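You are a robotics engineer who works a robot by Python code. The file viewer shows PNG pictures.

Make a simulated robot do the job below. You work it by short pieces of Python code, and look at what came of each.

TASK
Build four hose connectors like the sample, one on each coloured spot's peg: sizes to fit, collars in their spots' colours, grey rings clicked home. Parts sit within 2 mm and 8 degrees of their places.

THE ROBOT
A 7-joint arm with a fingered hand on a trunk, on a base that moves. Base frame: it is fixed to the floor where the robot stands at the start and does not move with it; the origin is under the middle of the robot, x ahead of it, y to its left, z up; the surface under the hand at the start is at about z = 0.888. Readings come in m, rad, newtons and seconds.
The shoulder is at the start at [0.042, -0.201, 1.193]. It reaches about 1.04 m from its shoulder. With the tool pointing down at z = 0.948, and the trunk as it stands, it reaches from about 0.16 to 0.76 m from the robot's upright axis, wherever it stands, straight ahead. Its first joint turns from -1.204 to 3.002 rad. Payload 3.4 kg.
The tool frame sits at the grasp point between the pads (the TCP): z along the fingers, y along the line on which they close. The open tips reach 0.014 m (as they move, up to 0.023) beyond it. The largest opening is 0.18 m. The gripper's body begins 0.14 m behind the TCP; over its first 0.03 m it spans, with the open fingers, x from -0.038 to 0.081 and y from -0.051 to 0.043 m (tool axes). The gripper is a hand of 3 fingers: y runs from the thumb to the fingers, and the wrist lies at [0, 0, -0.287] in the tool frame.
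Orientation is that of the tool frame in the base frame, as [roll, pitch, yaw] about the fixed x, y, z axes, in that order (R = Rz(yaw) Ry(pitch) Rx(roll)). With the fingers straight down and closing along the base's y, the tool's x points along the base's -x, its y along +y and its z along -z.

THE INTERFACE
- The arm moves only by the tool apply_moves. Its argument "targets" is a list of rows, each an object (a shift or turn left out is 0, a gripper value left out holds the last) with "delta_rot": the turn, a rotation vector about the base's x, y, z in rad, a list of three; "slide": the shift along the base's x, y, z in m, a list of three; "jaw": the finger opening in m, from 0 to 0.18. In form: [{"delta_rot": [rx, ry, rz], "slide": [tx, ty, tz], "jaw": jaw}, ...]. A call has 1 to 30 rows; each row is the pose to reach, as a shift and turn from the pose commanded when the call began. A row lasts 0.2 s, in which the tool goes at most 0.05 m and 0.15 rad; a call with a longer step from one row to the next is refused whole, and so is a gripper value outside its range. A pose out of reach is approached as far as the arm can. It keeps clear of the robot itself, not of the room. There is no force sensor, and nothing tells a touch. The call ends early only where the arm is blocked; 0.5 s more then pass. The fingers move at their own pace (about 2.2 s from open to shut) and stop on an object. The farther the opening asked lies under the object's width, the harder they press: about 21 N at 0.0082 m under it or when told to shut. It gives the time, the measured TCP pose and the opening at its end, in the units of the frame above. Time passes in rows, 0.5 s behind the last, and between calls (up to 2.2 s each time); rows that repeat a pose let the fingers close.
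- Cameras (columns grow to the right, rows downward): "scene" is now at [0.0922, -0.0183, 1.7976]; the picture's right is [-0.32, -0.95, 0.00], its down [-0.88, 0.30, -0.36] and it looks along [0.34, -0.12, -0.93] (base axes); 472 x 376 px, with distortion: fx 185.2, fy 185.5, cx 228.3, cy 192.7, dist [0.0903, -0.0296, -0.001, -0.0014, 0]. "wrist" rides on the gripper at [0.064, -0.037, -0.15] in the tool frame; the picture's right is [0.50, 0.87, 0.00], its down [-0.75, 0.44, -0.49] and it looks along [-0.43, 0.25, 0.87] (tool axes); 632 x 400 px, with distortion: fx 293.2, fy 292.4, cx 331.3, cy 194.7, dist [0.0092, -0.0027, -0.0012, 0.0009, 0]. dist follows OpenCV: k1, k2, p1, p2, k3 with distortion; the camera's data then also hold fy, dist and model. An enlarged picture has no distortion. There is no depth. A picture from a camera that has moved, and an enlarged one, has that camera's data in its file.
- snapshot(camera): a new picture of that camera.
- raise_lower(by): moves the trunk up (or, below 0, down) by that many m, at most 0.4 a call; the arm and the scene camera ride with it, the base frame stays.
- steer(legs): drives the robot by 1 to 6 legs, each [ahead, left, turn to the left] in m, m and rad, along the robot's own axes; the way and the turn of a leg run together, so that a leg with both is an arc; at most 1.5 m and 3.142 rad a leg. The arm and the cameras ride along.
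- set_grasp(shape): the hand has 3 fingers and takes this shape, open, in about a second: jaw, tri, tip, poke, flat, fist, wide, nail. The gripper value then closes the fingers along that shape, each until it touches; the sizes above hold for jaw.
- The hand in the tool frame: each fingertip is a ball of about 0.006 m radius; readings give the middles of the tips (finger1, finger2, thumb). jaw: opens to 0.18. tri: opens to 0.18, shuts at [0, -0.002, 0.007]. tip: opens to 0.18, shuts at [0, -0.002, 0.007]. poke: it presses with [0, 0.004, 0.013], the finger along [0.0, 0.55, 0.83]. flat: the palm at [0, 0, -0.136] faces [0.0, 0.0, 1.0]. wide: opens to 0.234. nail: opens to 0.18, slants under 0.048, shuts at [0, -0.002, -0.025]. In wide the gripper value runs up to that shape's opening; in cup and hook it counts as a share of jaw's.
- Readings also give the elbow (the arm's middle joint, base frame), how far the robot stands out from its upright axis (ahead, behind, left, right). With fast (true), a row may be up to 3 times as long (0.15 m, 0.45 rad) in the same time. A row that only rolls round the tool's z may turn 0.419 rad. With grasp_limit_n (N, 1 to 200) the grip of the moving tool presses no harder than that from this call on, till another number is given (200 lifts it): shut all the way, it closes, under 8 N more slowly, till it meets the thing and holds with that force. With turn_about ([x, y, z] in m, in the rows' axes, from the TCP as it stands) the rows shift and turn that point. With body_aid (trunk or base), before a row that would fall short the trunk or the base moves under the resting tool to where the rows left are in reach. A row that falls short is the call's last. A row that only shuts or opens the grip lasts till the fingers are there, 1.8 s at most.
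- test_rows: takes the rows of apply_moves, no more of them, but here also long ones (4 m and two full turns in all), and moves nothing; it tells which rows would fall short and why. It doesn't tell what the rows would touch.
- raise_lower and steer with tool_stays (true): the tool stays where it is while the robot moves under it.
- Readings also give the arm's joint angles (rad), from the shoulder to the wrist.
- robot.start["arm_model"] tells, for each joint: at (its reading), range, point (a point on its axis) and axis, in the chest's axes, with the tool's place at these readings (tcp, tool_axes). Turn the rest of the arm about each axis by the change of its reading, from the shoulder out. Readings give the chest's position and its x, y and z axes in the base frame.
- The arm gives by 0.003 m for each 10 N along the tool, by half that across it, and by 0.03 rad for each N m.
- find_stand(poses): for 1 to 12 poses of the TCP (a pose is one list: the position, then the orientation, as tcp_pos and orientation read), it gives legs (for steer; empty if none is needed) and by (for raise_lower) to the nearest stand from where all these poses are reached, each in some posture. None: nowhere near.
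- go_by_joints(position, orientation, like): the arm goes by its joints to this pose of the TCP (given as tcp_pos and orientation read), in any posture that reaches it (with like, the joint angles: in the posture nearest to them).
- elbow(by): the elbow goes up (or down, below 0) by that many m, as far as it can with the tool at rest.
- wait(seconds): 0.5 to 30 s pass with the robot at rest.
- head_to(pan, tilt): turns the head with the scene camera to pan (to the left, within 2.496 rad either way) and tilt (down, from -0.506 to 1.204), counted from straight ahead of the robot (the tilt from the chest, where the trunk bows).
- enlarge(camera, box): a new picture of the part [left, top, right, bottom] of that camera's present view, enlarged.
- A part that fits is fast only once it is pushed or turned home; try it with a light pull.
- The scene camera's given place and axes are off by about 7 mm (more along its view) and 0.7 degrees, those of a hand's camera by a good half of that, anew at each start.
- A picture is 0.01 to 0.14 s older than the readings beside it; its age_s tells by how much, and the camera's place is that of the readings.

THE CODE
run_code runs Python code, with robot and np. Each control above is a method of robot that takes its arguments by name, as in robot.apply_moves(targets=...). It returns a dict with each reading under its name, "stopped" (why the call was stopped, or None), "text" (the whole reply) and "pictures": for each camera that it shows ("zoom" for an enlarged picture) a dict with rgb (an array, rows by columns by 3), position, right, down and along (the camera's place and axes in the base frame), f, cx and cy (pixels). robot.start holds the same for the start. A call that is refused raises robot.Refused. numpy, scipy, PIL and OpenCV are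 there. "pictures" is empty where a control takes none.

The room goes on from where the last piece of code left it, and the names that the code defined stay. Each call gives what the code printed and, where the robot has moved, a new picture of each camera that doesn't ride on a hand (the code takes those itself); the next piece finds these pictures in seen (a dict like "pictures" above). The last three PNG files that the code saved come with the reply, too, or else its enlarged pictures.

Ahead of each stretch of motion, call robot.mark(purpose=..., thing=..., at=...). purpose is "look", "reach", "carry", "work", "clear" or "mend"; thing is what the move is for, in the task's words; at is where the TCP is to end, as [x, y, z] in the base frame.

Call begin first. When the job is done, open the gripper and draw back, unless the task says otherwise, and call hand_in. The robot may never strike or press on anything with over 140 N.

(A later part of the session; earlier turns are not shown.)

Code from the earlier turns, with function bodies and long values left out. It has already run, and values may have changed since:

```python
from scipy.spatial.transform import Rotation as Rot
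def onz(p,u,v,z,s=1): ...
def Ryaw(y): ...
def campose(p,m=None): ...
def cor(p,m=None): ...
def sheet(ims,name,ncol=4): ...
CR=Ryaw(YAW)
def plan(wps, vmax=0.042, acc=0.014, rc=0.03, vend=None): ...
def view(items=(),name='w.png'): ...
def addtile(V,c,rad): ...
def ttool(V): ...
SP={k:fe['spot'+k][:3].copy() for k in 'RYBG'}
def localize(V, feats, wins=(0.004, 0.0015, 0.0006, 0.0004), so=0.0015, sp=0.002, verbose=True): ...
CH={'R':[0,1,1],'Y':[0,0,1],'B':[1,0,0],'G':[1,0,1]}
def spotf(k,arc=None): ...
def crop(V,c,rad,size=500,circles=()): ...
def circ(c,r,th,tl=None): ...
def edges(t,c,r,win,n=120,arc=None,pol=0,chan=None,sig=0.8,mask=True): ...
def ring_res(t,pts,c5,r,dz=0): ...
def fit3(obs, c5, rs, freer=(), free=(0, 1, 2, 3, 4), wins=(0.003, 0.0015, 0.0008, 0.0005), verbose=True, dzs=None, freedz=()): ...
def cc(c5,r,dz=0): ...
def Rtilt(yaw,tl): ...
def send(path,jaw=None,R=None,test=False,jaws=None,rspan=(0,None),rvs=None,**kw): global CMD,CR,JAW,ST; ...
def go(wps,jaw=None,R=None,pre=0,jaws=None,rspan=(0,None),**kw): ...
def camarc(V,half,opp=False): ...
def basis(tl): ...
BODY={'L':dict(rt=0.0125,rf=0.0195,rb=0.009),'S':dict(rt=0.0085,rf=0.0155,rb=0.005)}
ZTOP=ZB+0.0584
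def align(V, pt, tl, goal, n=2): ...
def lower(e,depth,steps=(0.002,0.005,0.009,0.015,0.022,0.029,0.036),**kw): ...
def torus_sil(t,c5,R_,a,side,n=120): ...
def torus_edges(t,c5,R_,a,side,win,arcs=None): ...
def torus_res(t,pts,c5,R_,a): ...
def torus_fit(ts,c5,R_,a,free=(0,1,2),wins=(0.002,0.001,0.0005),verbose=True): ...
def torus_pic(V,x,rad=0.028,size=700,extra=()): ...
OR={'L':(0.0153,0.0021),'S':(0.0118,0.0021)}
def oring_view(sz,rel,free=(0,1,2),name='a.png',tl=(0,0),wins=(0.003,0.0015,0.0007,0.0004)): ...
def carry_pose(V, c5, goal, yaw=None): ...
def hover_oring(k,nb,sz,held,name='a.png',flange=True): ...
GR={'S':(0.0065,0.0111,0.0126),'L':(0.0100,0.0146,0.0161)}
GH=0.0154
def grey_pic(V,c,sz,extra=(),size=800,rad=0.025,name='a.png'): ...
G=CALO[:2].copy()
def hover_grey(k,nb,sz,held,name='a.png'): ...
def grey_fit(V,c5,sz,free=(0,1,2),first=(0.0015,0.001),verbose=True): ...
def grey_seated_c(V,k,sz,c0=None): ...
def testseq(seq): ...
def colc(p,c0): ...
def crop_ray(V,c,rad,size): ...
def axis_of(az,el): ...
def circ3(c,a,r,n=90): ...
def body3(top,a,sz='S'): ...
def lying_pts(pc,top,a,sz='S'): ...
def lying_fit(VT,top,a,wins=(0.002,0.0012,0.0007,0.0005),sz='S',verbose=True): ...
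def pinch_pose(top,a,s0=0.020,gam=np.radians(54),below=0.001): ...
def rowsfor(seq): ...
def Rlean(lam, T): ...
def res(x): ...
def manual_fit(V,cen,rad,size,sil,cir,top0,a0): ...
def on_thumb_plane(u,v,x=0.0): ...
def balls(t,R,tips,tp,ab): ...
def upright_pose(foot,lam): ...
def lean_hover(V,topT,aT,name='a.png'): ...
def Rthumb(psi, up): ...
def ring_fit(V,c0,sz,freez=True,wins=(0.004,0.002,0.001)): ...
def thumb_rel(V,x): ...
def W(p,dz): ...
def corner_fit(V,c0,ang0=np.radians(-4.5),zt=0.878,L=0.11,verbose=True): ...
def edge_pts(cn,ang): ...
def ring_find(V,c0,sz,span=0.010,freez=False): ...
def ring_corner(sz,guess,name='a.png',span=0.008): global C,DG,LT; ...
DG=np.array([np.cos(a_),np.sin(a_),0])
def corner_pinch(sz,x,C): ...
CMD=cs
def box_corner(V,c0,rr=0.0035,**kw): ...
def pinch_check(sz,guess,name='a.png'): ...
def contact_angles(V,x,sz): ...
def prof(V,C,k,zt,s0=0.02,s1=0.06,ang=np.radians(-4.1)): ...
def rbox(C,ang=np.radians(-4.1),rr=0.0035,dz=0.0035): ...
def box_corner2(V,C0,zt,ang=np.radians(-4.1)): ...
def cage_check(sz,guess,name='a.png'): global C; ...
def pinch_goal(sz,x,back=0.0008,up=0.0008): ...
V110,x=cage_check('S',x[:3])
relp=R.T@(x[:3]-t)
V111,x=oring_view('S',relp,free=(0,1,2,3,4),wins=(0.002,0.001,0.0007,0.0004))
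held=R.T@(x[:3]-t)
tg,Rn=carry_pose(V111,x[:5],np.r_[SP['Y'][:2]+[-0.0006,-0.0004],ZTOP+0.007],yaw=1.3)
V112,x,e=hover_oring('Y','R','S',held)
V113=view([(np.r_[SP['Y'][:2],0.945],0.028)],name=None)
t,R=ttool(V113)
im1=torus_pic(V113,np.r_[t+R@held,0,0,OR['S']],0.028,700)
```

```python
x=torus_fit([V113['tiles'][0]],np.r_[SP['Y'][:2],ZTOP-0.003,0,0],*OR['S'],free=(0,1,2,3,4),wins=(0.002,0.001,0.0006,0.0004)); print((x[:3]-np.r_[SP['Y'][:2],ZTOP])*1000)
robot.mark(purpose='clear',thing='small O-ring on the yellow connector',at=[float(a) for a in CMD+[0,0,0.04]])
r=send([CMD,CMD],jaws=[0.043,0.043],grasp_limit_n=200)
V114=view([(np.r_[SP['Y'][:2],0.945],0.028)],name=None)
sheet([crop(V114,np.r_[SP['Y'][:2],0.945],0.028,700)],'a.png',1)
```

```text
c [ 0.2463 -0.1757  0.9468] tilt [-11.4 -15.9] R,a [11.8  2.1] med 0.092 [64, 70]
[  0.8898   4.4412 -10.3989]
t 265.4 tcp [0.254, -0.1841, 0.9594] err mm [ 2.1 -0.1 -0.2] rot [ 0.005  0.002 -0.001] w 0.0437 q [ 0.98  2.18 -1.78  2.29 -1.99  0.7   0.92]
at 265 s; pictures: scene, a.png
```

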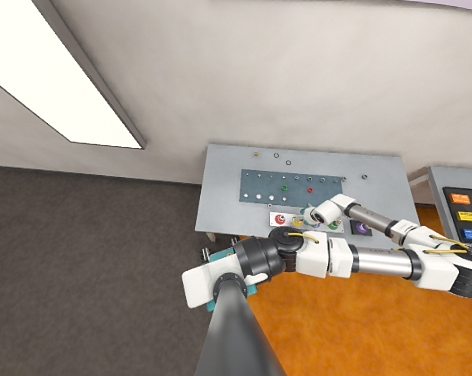

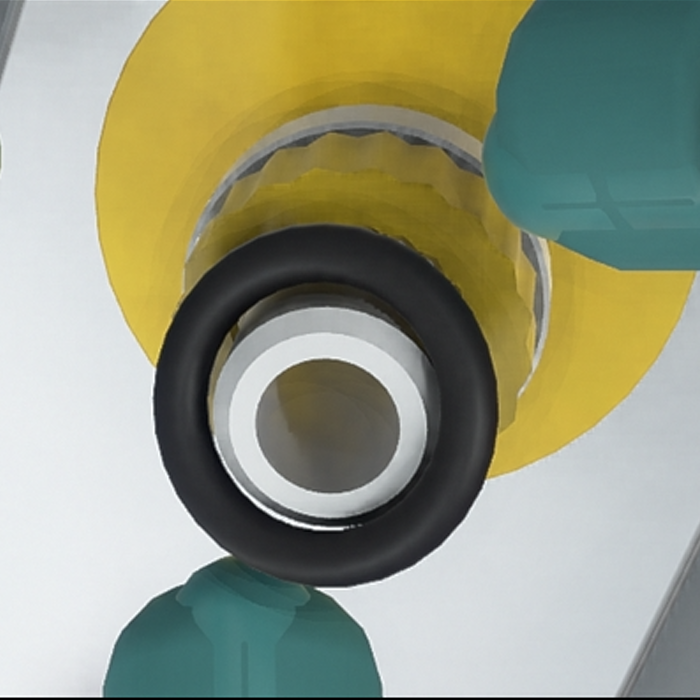

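```python
V=V114; addtile(V,SP['Y'],0.04); addtile(V,SP['R'],0.04)
localize(V,[(SP['Y'],0.030,dict(pol=1,chan=CH['Y'],arc=camarc(V,110)),0.0003),spotf('R')])
tt=V['tiles'][0]
ct,_,_=fit3([(tt,0,0,dict(pol=1)),(tt,1,0,dict(pol=-1))],np.r_[SP['Y'][:2],ZTOP,0,0],[0.0055,0.0075],free=(0,1,2),wins=(0.001,0.0005,0.0003))
sols=[]
for tx in (-0.3,0,0.3):
  for ty in (-0.3,0,0.3):
    for dz in (-0.001,-0.005):
      try:
        xx=torus_fit([tt],np.r_[ct[:2],ZTOP+dz,tx,ty],*OR['S'],free=(0,1,2,3,4),wins=(0.002,0.001,0.0006,0.0004),verbose=False)
        E=[torus_edges(tt,xx[:5],xx[5],xx[6],sd,0.0004) for sd in (1,-1)]
        sols.append((sum((np.abs(torus_res(tt,p_,xx[:5],xx[5],xx[6]))<0.0001).sum() for p_ in E if len(p_)),xx))
      except Exception as ex: pass
sols.sort(key=lambda a:-a[0])
for sc,xx in sols[:6]: print(sc,np.round((xx[:3]-ct[:3])*1000,1),np.round(np.degrees(np.arctan(xx[3:5])),1))
x=sols[0][1]; X=circ(x[:5],0.0118,np.linspace(0,2*np.pi,12,endpoint=False))-ct[:3]
print(np.round(np.c_[np.degrees(np.arctan2(X[:,1],X[:,0])),np.hypot(X[:,0],X[:,1])*1000,X[:,2]*1000],1))
sheet([torus_pic(V,x,0.022,900,[cc(ct,0.0055),cc(ct,0.009,-0.0015)])],'a.png',1)
```

```text
dpose [ 0.18 -1.95 -0.43 -0.38  0.07 -0.64] sd [0.33 0.28 0.34 1.4  1.46 0.73] [(84, 0.043), (53, 0.053)]
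c [ 0.2456 -0.1804  0.9569] tilt deg [0. 0.] r [5.5 7.5] dz [0.] med 0.034 n [120, 120]
153 [ 0.8  0.1 -3.7] [ 17.4 -12.1]
153 [ 0.8  0.1 -3.7] [ 17.4 -12.1]
153 [ 0.8  0.1 -3.7] [ 17.4 -12.1]
153 [ 0.8  0.1 -3.7] [ 17.4 -12.1]
153 [ 0.8  0.1 -3.7] [ 17.4 -12.1]
153 [ 0.8  0.1 -3.7] [ 17.4 -12.1]
[[   2.3   12.1   -7.2]
 [  30.    12.4   -5.5]
 [  56.7   12.3   -3.4]
 [  84.3   11.7   -1.3]
 [ 114.4   10.9    0.1]
 [ 147.4   10.4    0.5]
 [-178.8   10.5   -0.3]
 [-146.9   10.9   -1.9]
 [-117.    11.3   -4. ]
 [ -87.7   11.4   -6.1]
 [ -57.6   11.5   -7.5]
 [ -27.1   11.7   -7.9]]
at 265 s; pictures: a.png
```

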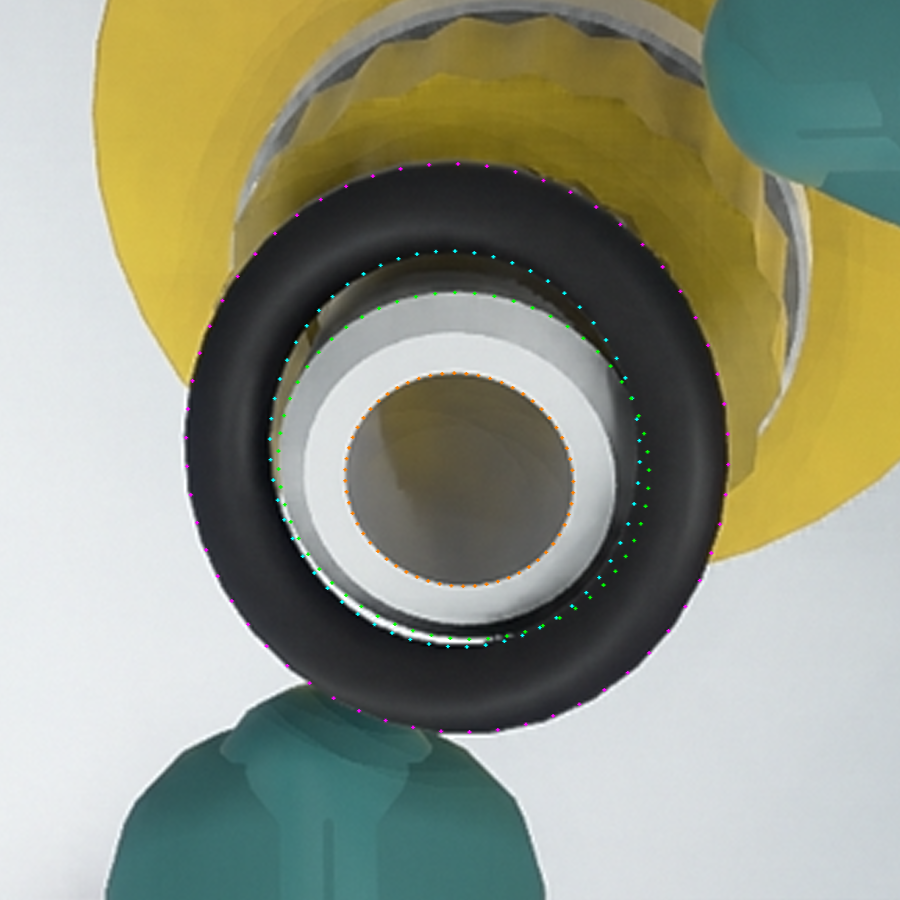

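```python
gs=np.array([0.3394,-0.0255,0.8934])
robot.mark(purpose='reach',thing='small grey ring',at=[0.3394,-0.0255,0.897])
r=go([CMD+[0,0,0.045],[0.325,-0.06,0.99],np.r_[gs[:2],0.932]],R=Ryaw(0.46),rspan=(2,-1),jaws=[0.043]*3+[0.038]*27,vmax=0.032,acc=0.01)
V115=view([(gs,0.028)],name='w.png')
c=grey_fit(V115,np.r_[gs,0,0],'S',free=(0,1,2,3,4)); grey_pic(V115,c,'S')
```

```text
t 269.0 tcp [0.3403, -0.0265, 0.9322] err mm [ 0.9 -1.   0.2] rot [-0.    -0.006 -0.007] w 0.0388 q [ 1.    1.6  -1.55  2.17 -1.89  1.11  2.11] 
c [ 0.3386 -0.0242  0.8948] tilt deg [ 5.6 -4.7] r [ 6.5 11.1 12.6] dz [  0.   -1.5 -15.4] med 0.075 n [69, 54, 84]
top in tool [ 1.1511  1.24   36.9118] axis [-3.2844 -6.6116]
at 269 s; pictures: scene, w.png, a.png
```

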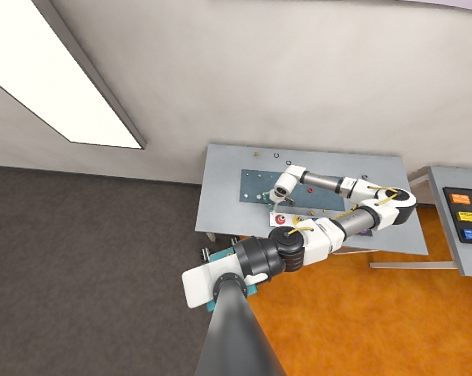

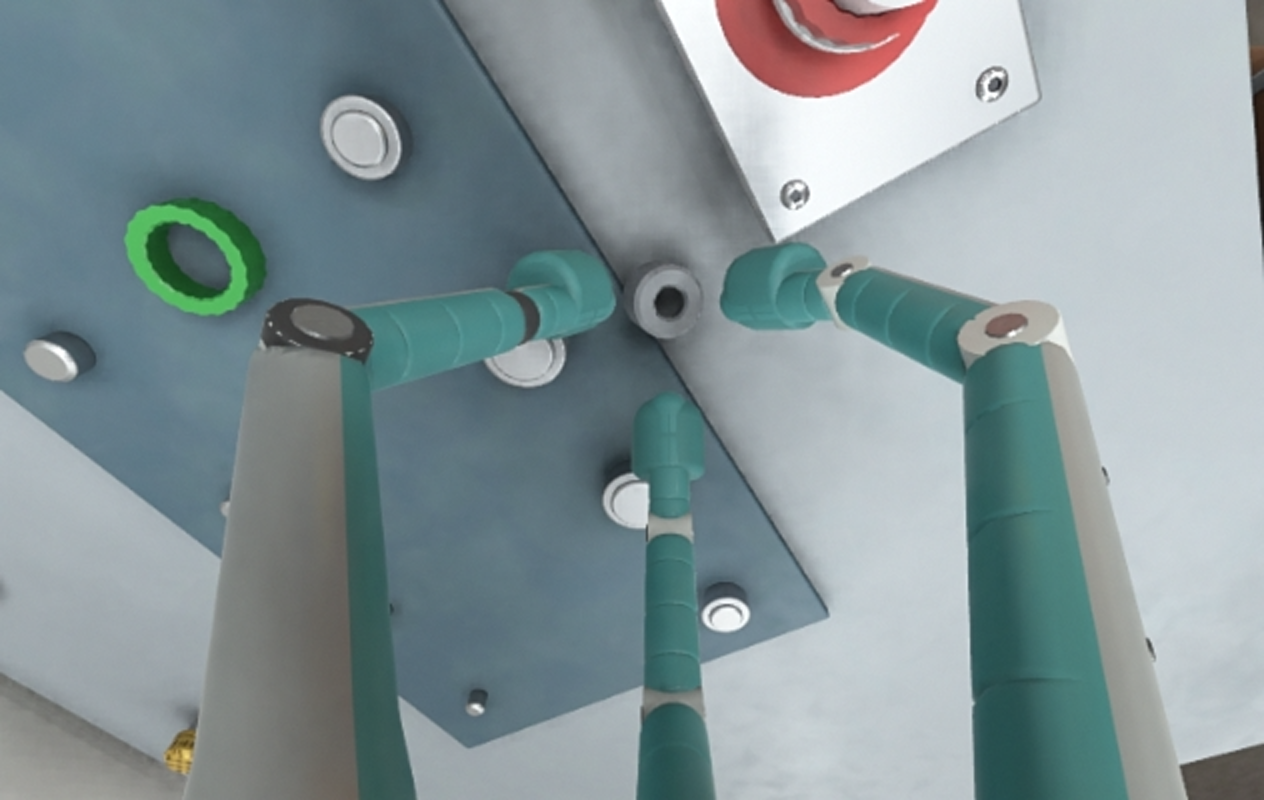

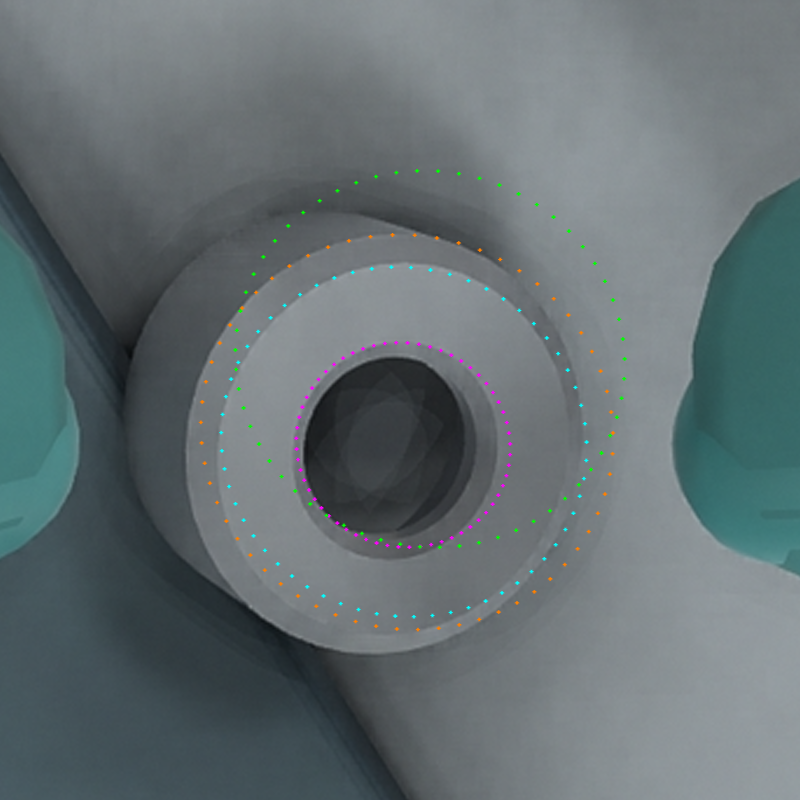

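```python
def grey_lean_fit(V,c0,sz,tls,dzs=(0,)):
    tt=V['tiles'][0]; rs=GR[sz]; sols=[]
    for tl in tls:
      for dz in dzs:
        for ox,oy in ((0,0),(0.0012,0),(-0.0012,0),(0,0.0012),(0,-0.0012)):
          c=np.r_[np.array(c0)+[ox,oy,dz],tl]
          d=campose(tt)[0]-c[:3]; d=basis(tl).T@d; az=np.arctan2(d[1],d[0]); A=(az-1.2,az+1.2)
          obs=[(tt,0,0,dict()),(tt,1,0,dict()),(tt,2,1,dict()),(tt,2,2,dict(arc=A))]
          try:
            c,_,_=fit3(obs,c,rs,dzs=[0,-0.0015,-GH],free=(0,1),wins=(0.001,0.0006),verbose=False)
            c,_,_=fit3(obs,c,rs,dzs=[0,-0.0015,-GH],wins=(0.001,0.0006,0.0004),verbose=False)
          except Exception: continue
          sc=0
          for t_,ri,di,kw in obs:
            dz_=[0,-0.0015,-GH][di]; cc_=c.copy(); cc_[:3]+=basis(c[3:])[:,2]*dz_; pts,st=edges(t_,cc_,rs[ri],0.0004,**kw)
            if len(pts): sc+=((np.abs(ring_res(t_,pts,c,rs[ri],dz_))<0.00012)&(st>2)).sum()
          sols.append((sc,c))
    sols.sort(key=lambda a:-a[0])
    for sc,c in sols[:4]: print(sc,c[:3],np.round(np.degrees(np.arctan(c[3:])),1))
    return sols[0][1]
c=grey_lean_fit(V115,[0.3395,-0.025,0.897],'S',[(-0.3,0.02),(-0.42,0.03)],dzs=(0,))
grey_pic(V115,c,'S')
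t,R=ttool(V115); print(R.T@(c[:3]-t)*1000,cc(c,0.0126,-GH)[:,2].min())
pc=cor(V115['full'])
for uv in [(443,0),(620,285),(828,612)]: print(onz(pc,*uv,0.886,2))
for uv in [(775,240),(657,0),(1040,98)]: print(onz(pc,*uv,0.8988,2))
```

```text
438 [ 0.3386 -0.025   0.8976] [-21.2   1.7]
437 [ 0.3386 -0.025   0.8976] [-21.2   1.7]
436 [ 0.3386 -0.025   0.8976] [-21.3   1.6]
436 [ 0.3386 -0.025   0.8976] [-21.2   1.6]
[ 1.4998  0.4972 34.1751] 0.8786636299256164
[ 0.3441 -0.1331  0.886 ]
[ 0.3521 -0.0371  0.886 ]
[0.3667 0.1583 0.886 ]
[ 0.299  -0.0246  0.8988]
[ 0.2943 -0.0985  0.8988]
[ 0.2172 -0.0179  0.8988]
at 269 s; pictures: a.png
```

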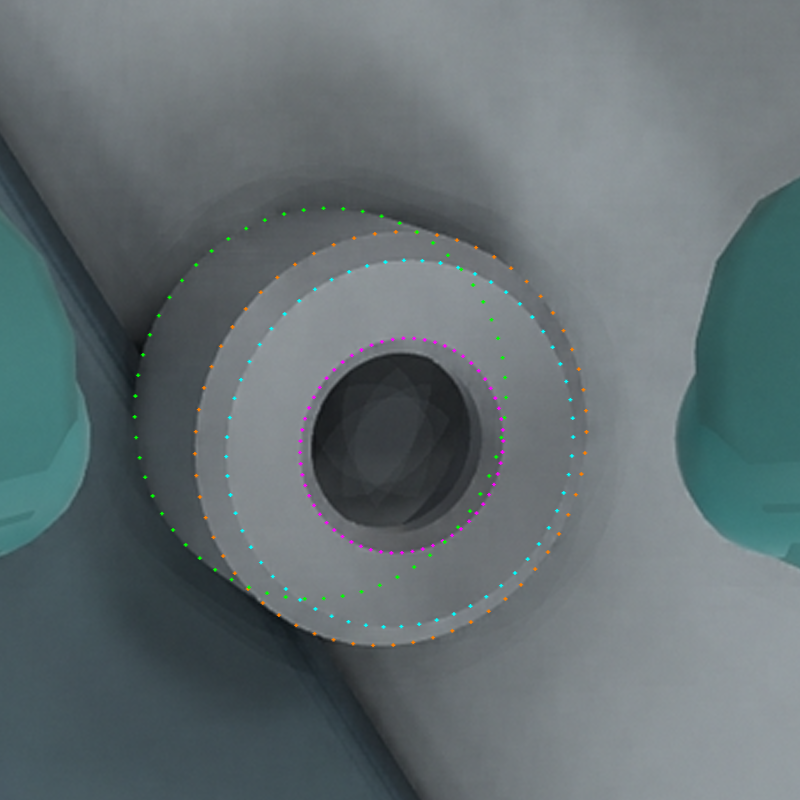

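```python
def knuckles(p,R_,r=0.065):
    return [p+R_@np.array([r*np.cos(a),r*np.sin(a),-0.068]) for a in np.radians([30,150,270])]
Rg=Rtilt(1.76,c[3:]); ax=basis(c[3:])[:,2]
pg=c[:3]-Rg@np.r_[G,0.003]
for k in knuckles(pg,Rg): print(k,np.hypot(*(k[:2]-SP['R'][:2])))
for a in np.radians([30,150,270]): print('ball',pg+Rg@np.r_[G+0.025*np.array([np.cos(a),np.sin(a)]),0.0095])
t,R=ttool(V115)
r=go([CMD+(pg+ax*0.027-t)],R=Rg,vmax=0.0018,acc=0.001)
V116=view([(c[:3],0.028)],name=None)
c=grey_lean_fit(V116,c[:3],'S',[c[3:]]); grey_pic(V116,c,'S')
t,R=ttool(V116); print(R.T@(c[:3]-t)*1000,np.degrees(R.T@basis(c[3:])[:,2])[:2])
```

```text
[ 0.2935 -0.0854  0.958 ] 0.04109636859875046
[0.2743 0.025  0.9474] 0.10763893034864384
[ 0.3733 -0.0114  0.9868] 0.13896933996772926
ball [ 0.3332 -0.0488  0.8892]
ball [ 0.3258 -0.0063  0.8851]
ball [ 0.3639 -0.0203  0.9003]
Traceback (most recent call last):
  File "code183", line 8, in <module>
    r=go([CMD+(pg+ax*0.027-t)],R=Rg,vmax=0.0018,acc=0.001)
  File "code33", line 34, in go
    return send(path,jaw,R,jaws=jaws,rspan=rspan,**kw)
  File "code33", line 20, in send
    r=robot.apply_moves(targets=rows,**kw)
Refused: row 3 steps farther than a row can; nothing moved
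at 269 s; pictures: scene
```

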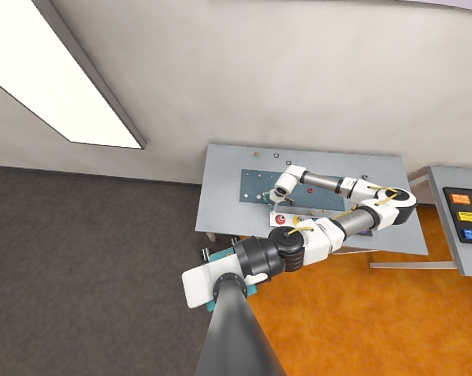

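```python
def turn_to(p,Rn,**kw):
    ang=np.linalg.norm(Rot.from_matrix(Rn@CR.T).as_rotvec()); n=max(3,int(np.ceil(ang*1.27/0.148)),int(np.ceil(np.linalg.norm(p-CMD)/0.02)))
    f=(np.arange(n)+1)/n; f=f*f*(3-2*f); path=CMD+f[:,None]*(p-CMD)
    tx=send(path,R=Rn,test=True); assert 'every row' in tx,tx
    return send(path,R=Rn,**kw)
t,R=ttool(V115)
r=turn_to(CMD+(pg+ax*0.028-t),Rg)
V116=view([(c[:3],0.028)],name=None)
c=grey_lean_fit(V116,c[:3],'S',[c[3:]]); grey_pic(V116,c,'S')
t,R=ttool(V116); print(R.T@(c[:3]-t)*1000,np.degrees(R.T@basis(c[3:])[:,2])[:2])
```

```text
t 272.0 tcp [0.328, -0.0265, 0.9277] err mm [ 0.5 -0.9  0.7] rot [ 0.002  0.006 -0.001] w 0.0388 q [ 0.86  1.65 -1.57  2.47 -2.55  1.07  1.31] 
407 [ 0.3365 -0.0247  0.8985] [-21.3   1.8]
151 [ 0.3378 -0.0228  0.8931] [-19.9   5.9]
104 [ 0.3377 -0.0253  0.9018] [-17.    0.6]
90 [ 0.3377 -0.0256  0.9026] [-20.7   0. ]
[-0.7724  0.8936 30.9696] [-0.3304  0.4123]
at 272 s; pictures: scene, a.png
```

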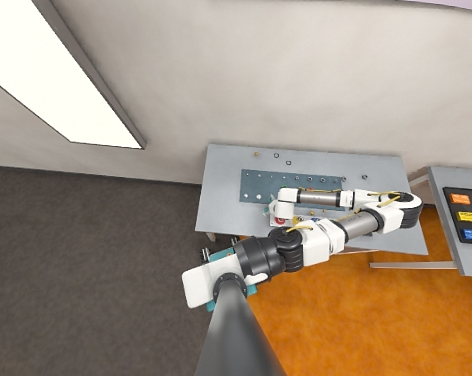

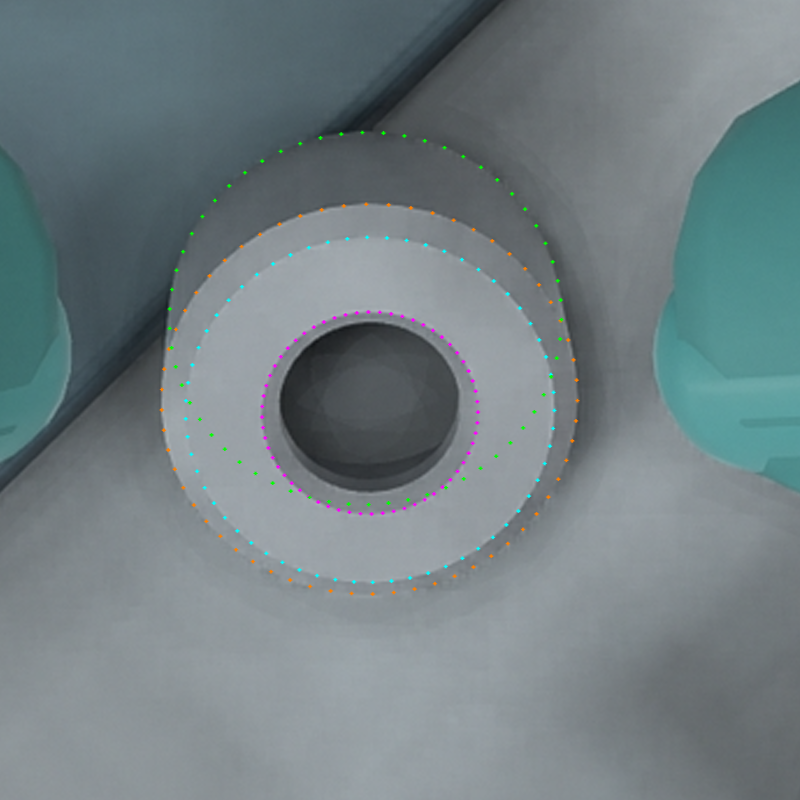

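```python
def descend_grip(V,c,ztool,jaw1,lat=0.4,**kw):
    t,R=ttool(V); rel=R.T@(c[:3]-t); dz=rel[2]-ztool
    path=plan([CMD+R@np.r_[rel[:2]-G,dz*lat],CMD+R@np.r_[rel[:2]-G,dz]],vmax=0.016,acc=0.006)
    tx=send(path,test=True); assert 'every row' in tx,tx
    n=len(path); path=np.vstack([path,[path[-1]]*4])
    return send(path,jaws=[None]*(n+2)+[jaw1]*2,**kw)
r=descend_grip(V116,c,0.003,0.0172)
print(r['fingertips'])
V117=view([(CMD+CR@np.array([0,0,0.008]),0.028)],name=None); t,R=ttool(V117)
c=grey_fit(V117,np.r_[t+R@np.r_[G,0.003],c[3:]],'S',free=(0,1,2,3,4)); grey_pic(V117,c,'S')
```

```text
t 274.6 tcp [0.3369, -0.0278, 0.8998] err mm [-0.3 -1.2 -1. ] rot [ 0.002  0.006 -0.001] w 0.0249 q [ 0.83  1.59 -1.59  2.4  -2.6   1.04  1.34] 
[[0.0123, 0.008, 0.0063], [-0.0143, 0.0072, 0.006], [0.0001, -0.0154, 0.0044]]
c [ 0.3365 -0.0263  0.8977] tilt deg [-22.8   1.4] r [ 6.5 11.1 12.6] dz [  0.   -1.5 -15.4] med 0.022 n [116, 85, 82]
top in tool [-0.0668  0.9994  1.5245] axis [-0.2776  1.9382]
at 275 s; pictures: scene, a.png
```

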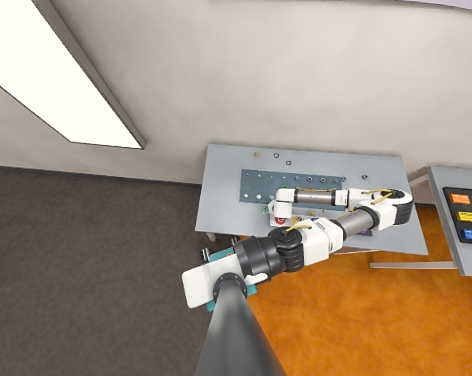

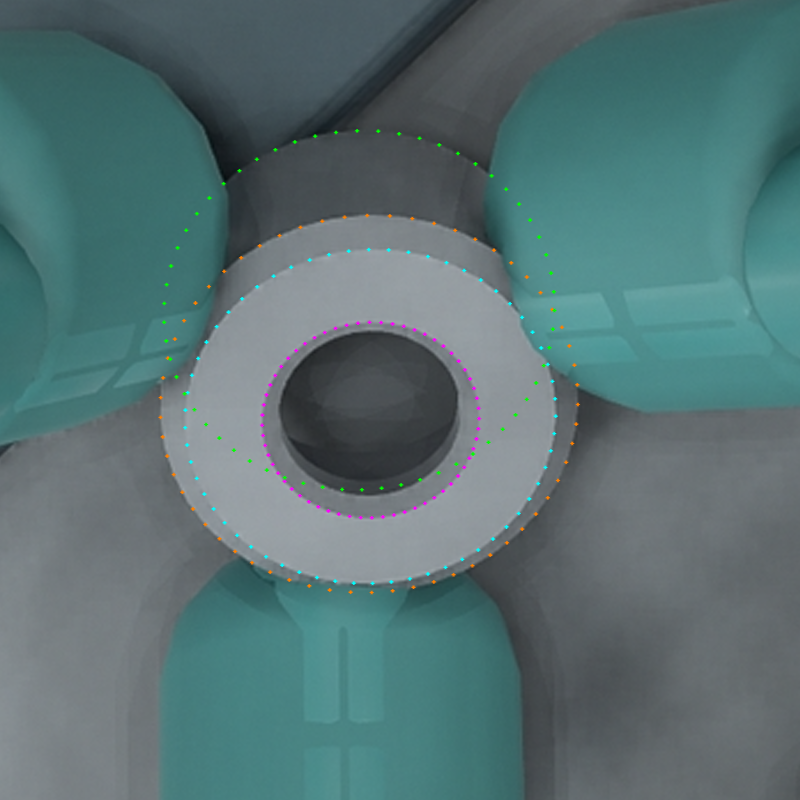

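```python
held=R.T@(c[:3]-t)
tg,Rn=carry_pose(V117,c,np.r_[SP['Y'][:2],ZTOP+0.007+GH],yaw=1.3)
robot.mark(purpose='carry',thing='small grey ring to the yellow connector',at=[float(a) for a in tg-[0,0,0.02]])
r=go([CMD+[0.003,0,0.04],[0.335,-0.09,0.995],tg+[0.012,0.012,0.016],tg],R=Rn,rspan=(1,-3),rc=0.04,vmax=0.032,acc=0.01)
V118,c,e=hover_grey('Y','R','S',held)
```

```text
t 277.8 tcp [0.2461, -0.1811, 0.9812] err mm [-0.3 -0.6  0.1] rot [ 0.005 -0.003 -0.002] w 0.0247 q [ 1.01  2.15 -1.7   2.19 -1.64  0.92  0.64] 
dpose [ 0.82 -0.84 -1.06 -0.73  0.14 -0.3 ] sd [0.34 0.3  0.31 1.39 1.43 0.72] [(118, 0.046), (61, 0.052)]
tool [ 0.246  -0.1825  0.9811] cmd [ 0.2464 -0.1805  0.9811]
c [ 0.2446 -0.1827  0.9792] tilt deg [ 0.3 -1.3] r [ 6.5 11.1 12.6] dz [  0.   -1.5 -15.4] med 0.028 n [120, 74, 80]
top in tool [0.6192 1.1962 1.9068] axis [0.4697 1.3298]
flange-peg [ 0.2545 -0.4682]
grey bottom - tube top [-1.1274 -1.761   6.6187] top - tube top 22.014366780851336
at 278 s; pictures: scene, a.png
```

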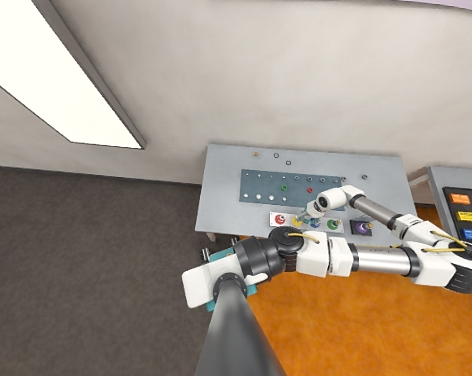

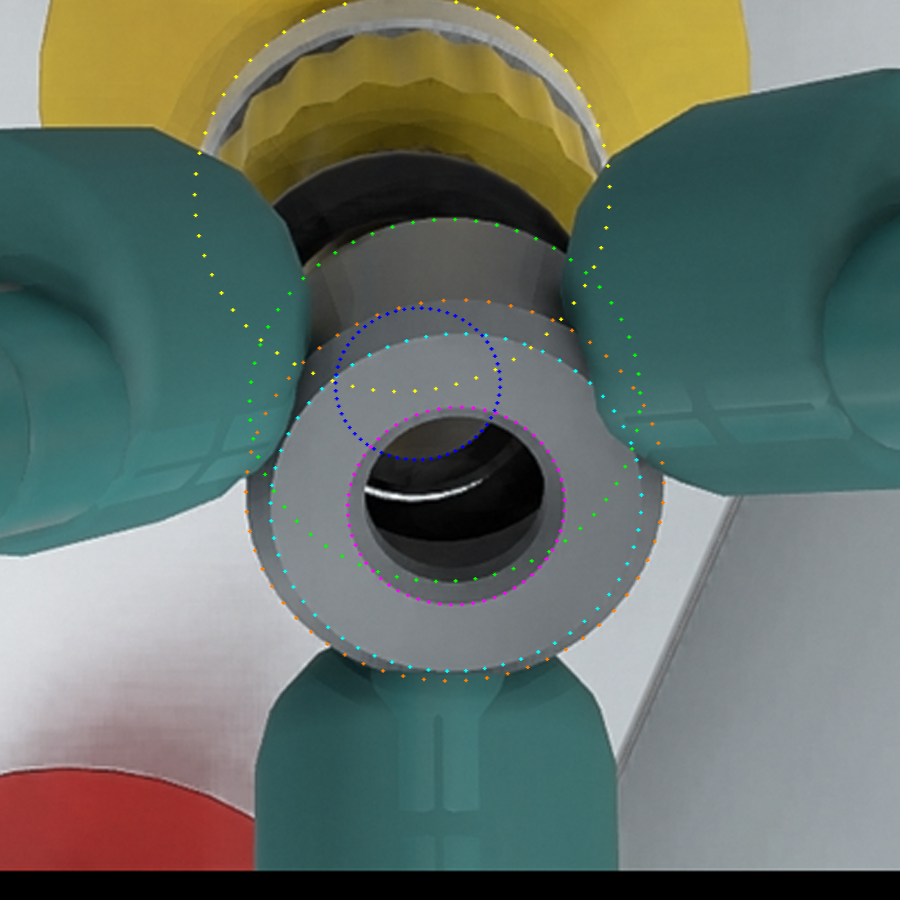

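```python
t,R=ttool(V118); held=R.T@(c[:3]-t)
bot=c[:3]-basis(c[3:])[:,2]*GH
cn,Rn=align(V118,bot,c[3:]*0.8,bot-e+[0,0,0.001])
dd=cn-CMD
r=send([CMD+dd*[0.7,0.7,0.15],CMD+dd*[1,1,0.45],CMD+dd*[1,1,0.8],cn],R=Rn,rspan=(0,2))
V119,c,e=hover_grey('Y','R','S',held)
```

```text
t 279.0 tcp [0.2484, -0.179, 0.9759] err mm [ 0.9 -0.6  0.4] rot [ 0.004  0.003 -0.003] w 0.0245 q [ 1.    2.12 -1.7   2.2  -1.68  0.92  0.7 ] 
dpose [ 0.26 -1.11 -1.14 -0.72  0.13 -0.91] sd [0.33 0.29 0.3  1.38 1.44 0.73] [(120, 0.045), (54, 0.053)]
tool [ 0.2479 -0.1798  0.9751] cmd [ 0.2475 -0.1784  0.9755]
c [ 0.2467 -0.1799  0.9733] tilt deg [0.2 0.1] r [ 6.5 11.1 12.6] dz [  0.   -1.5 -15.4] med 0.017 n [120, 76, 80]
top in tool [0.4676 1.1121 1.8325] axis [0.2867 1.4975]
flange-peg [ 0.2719 -0.434 ]
grey bottom - tube top [0.9332 0.644  0.6908] top - tube top 16.09066642386059
at 279 s; pictures: scene, a.png
```

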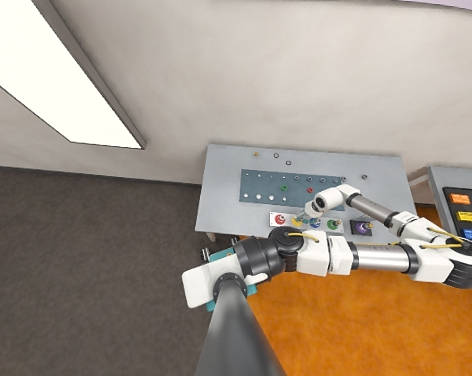

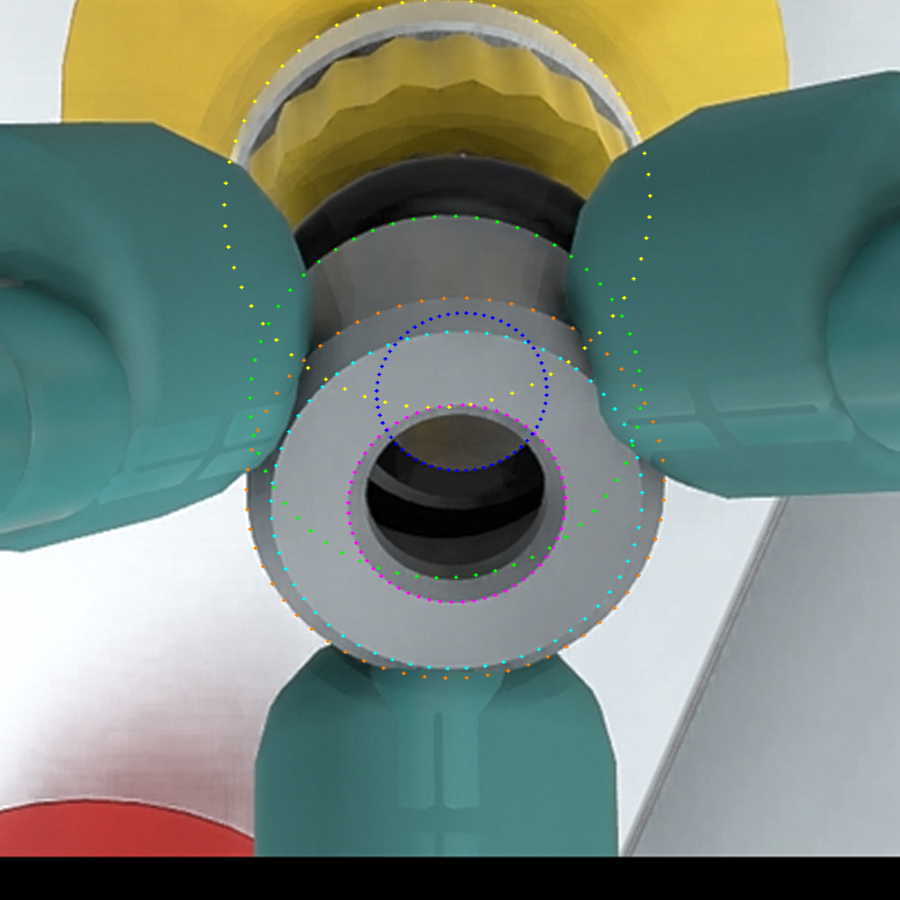

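```python
tt=V119['tiles'][0]
_,ri,_=fit3([(tt,0,0,dict(pol=1,arc=camarc(V119,22,True)))],c,[0.0098],dzs=[-GH],freer=(0,),free=(),wins=(0.0012,0.0006,0.0003))
t,R=ttool(V119); pc=cor(tt)
print('ring high side from V114:',np.round((X[5]+ct[:3]-np.r_[SP['Y'][:2],ZTOP])*1000,1))
im=crop(V119,c[:3]-[0,0,0.008],0.02,900); im=(255*(im/255.)**0.45).astype(np.uint8)
im2=crop(V119,c[:3]-[0,0,0.008],0.02,900,[torus_sil(tt,x[:5],x[5],x[6],1,60)[0],torus_sil(tt,x[:5],x[5],x[6],-1,60)[0],cc(c,ri[0],-GH),cc(ct,0.009,-0.0015),cc(ct,0.0075)]); im2=(255*(im2/255.)**0.45).astype(np.uint8)
sheet([im,im2],'a.png',2)
```

```text
c [ 0.2467 -0.1799  0.9733] tilt deg [0.2 0.1] r [9.7] dz [-15.4] med 0.025 n [120]
ring high side from V114: [-8.6  5.3  0.2]
at 279 s; pictures: a.png
```

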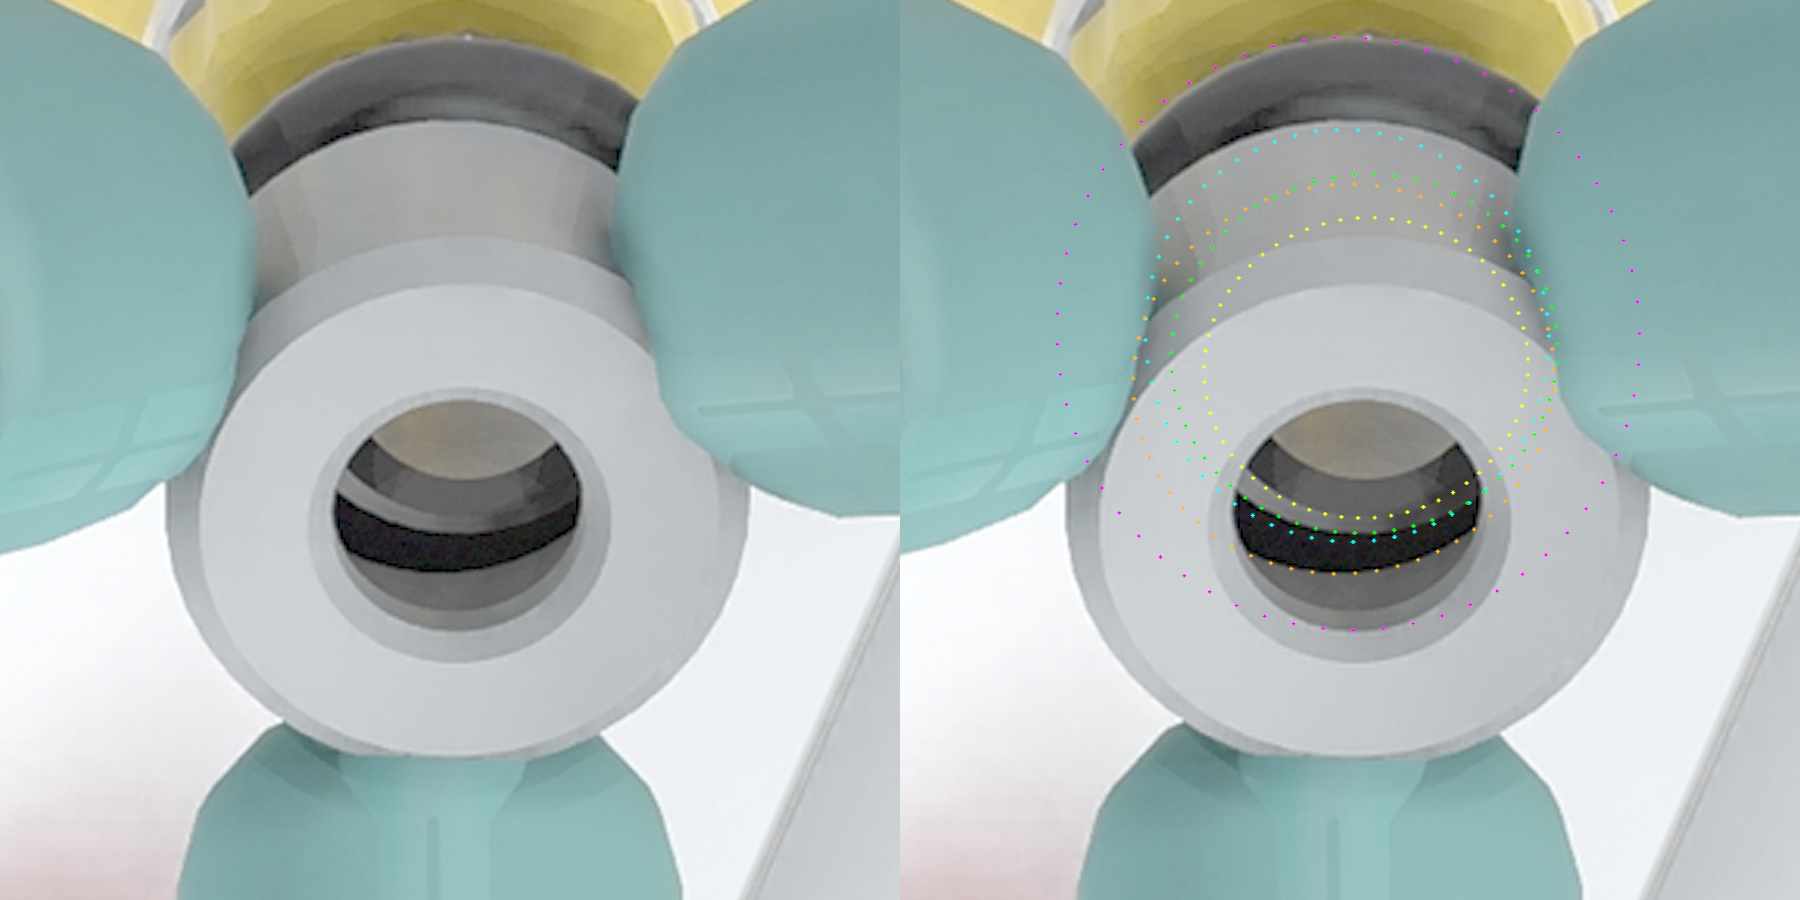

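```python
ee=np.array([-0.00085,-0.00045,0])
r=send([CMD+ee,CMD+ee+[0,0,-0.0012],CMD+ee+[0,0,-0.0033]])
V120,c,e=hover_grey('Y','R','S',held)
```

```text
t 280.2 tcp [0.2476, -0.1811, 0.9728] err mm [ 1.  -2.2  0.6] rot [ 0.004  0.003 -0.003] w 0.0237 q [ 1.    2.12 -1.71  2.19 -1.69  0.91  0.7 ] 
dpose [ 0.81 -0.42 -1.36 -0.68  0.15 -0.42] sd [0.33 0.29 0.3  1.39 1.45 0.75] [(117, 0.044), (55, 0.053)]
tool [ 0.2472 -0.1809  0.9717] cmd [ 0.2466 -0.1789  0.9722]
c [ 0.2461 -0.1812  0.9698] tilt deg [ 1.  -0.3] r [ 6.5 11.1 12.6] dz [  0.   -1.5 -15.4] med 0.03 n [120, 74, 80]
top in tool [0.5739 0.9081 1.8999] axis [0.3672 0.5721]
flange-peg [ 0.3173 -0.5623]
grey bottom - tube top [ 0.0657 -0.4493 -2.7617] top - tube top 12.635600699139049
at 280 s; pictures: scene, a.png
```

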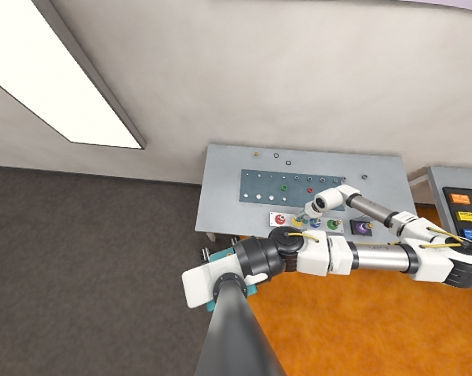

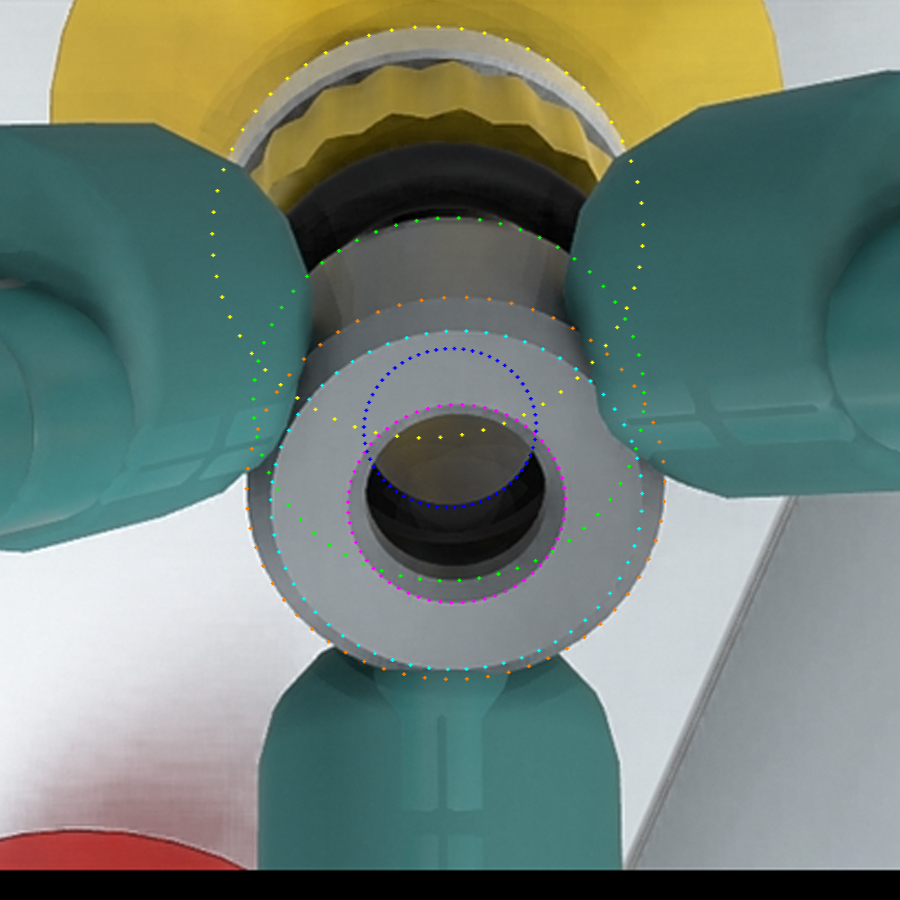

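```python
robot.mark(purpose='work',thing='small grey ring on the yellow connector (press home)',at=[float(a) for a in CMD-[0,0,0.0101]])
zn=CMD[2]-(c[2]-ZTOP-0.0025); c0=CMD+[0,0.0004,0]
rows=[np.r_[c0[:2],z] for z in (CMD[2]-0.003,CMD[2]-0.007,zn,zn-0.003,zn-0.0055,zn-0.0075,zn-0.0075)]
r=send(rows)
V121,c,e=hover_grey('Y','R','S',held)
```

```text
t 281.8 tcp [0.2471, -0.179, 0.96] err mm [ 0.5 -0.5  5.5] rot [ 0.004 -0.    -0.005] w 0.0236 q [ 0.99  2.09 -1.73  2.17 -1.71  0.88  0.72] 
dpose [-0.03 -1.11 -0.46 -0.58  0.21  0.15] sd [0.32 0.27 0.3  1.4  1.45 0.75] [(110, 0.042), (55, 0.053)]
tool [ 0.2473 -0.1798  0.96  ] cmd [ 0.2466 -0.1785  0.9545]
c [ 0.2459 -0.1802  0.96  ] tilt deg [0.1 0.1] r [ 6.5 11.1 12.6] dz [  0.   -1.5 -15.4] med 0.022 n [120, 98, 85]
top in tool [ 0.7688  1.3012 -0.032 ] axis [0.3299 1.4451]
flange-peg [ 0.4292 -0.2358]
grey bottom - tube top [ -0.0005   0.1279 -12.5718] top - tube top 2.8280900493442562
at 282 s; pictures: scene, a.png
```

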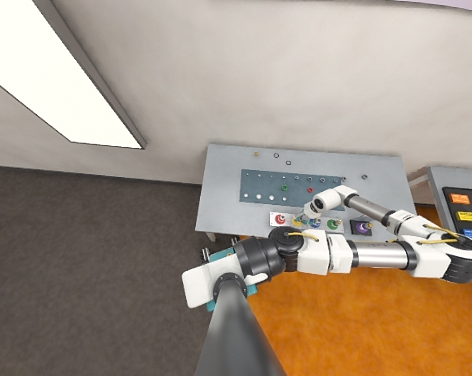

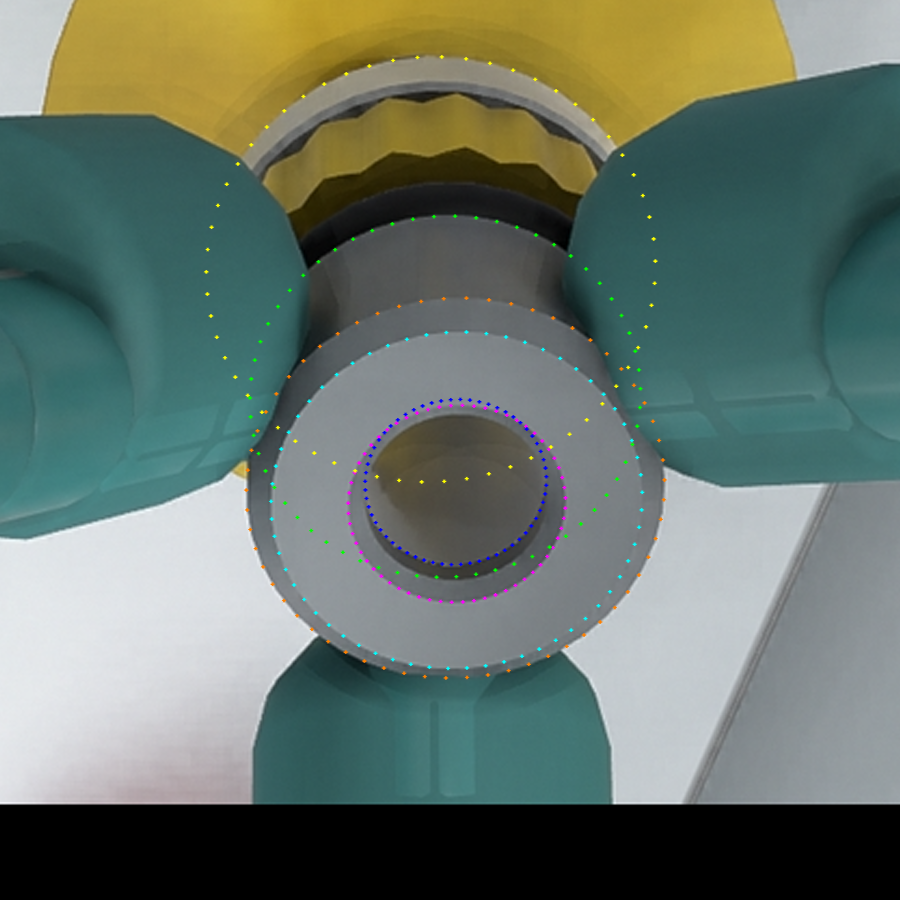

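```python
robot.mark(purpose='work',thing='small grey ring on the yellow connector (pull check)',at=[float(a) for a in CMD+[0,0,0.009]])
c0=CMD.copy()
r=send([c0+[0,0,0.003],c0+[0,0,0.0065],c0+[0,0,0.0093]])
def pull_view(k,nb,sz,held,name='a.png'):
    V=view([(CMD+CR@held+[0,0,-0.012],0.03),(SP[k],0.04),(SP[nb],0.04)],name=None)
    localize(V,[(SP[k],0.030,dict(pol=1,chan=CH[k],arc=camarc(V,85)),0.0003),spotf(nb)])
    t,R=ttool(V); c=grey_fit(V,np.r_[t+R@held,0,0],sz,free=(0,1,2,3,4))
    print('grey top - seated tube top',(c[2]-ZTOP)*1000)
    B=BODY[sz]
    grey_pic(V,c,sz,[cc(c,B['rf'],-0.0025-0.0347),(np.r_[c[:2],ZTOP-0.0347],B['rf'])],rad=0.03,size=900,name=name)
    return V,c
V122,c=pull_view('Y','R','S',np.array([0.0007,0.0012,0.001]))
```

```text
t 283.1 tcp [0.2478, -0.1807, 0.9636] err mm [ 1.2 -2.2 -0.2] rot [ 0.004  0.003 -0.002] w 0.0236 q [ 0.99  2.1  -1.72  2.18 -1.7   0.89  0.72] 
dpose [ 0.9  -1.38 -0.23 -0.71  0.06 -0.15] sd [0.32 0.28 0.31 1.41 1.45 0.77] [(107, 0.046), (52, 0.053)]
c [ 0.2468 -0.1808  0.9609] tilt deg [ 1.7 -0.6] r [ 6.5 11.1 12.6] dz [  0.   -1.5 -15.4] med 0.014 n [120, 72, 82]
top in tool [0.5939 0.7996 1.9879] axis [ 0.441  -0.1463]
grey top - seated tube top 3.6804164185810784
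at 283 s; pictures: scene, a.png
```

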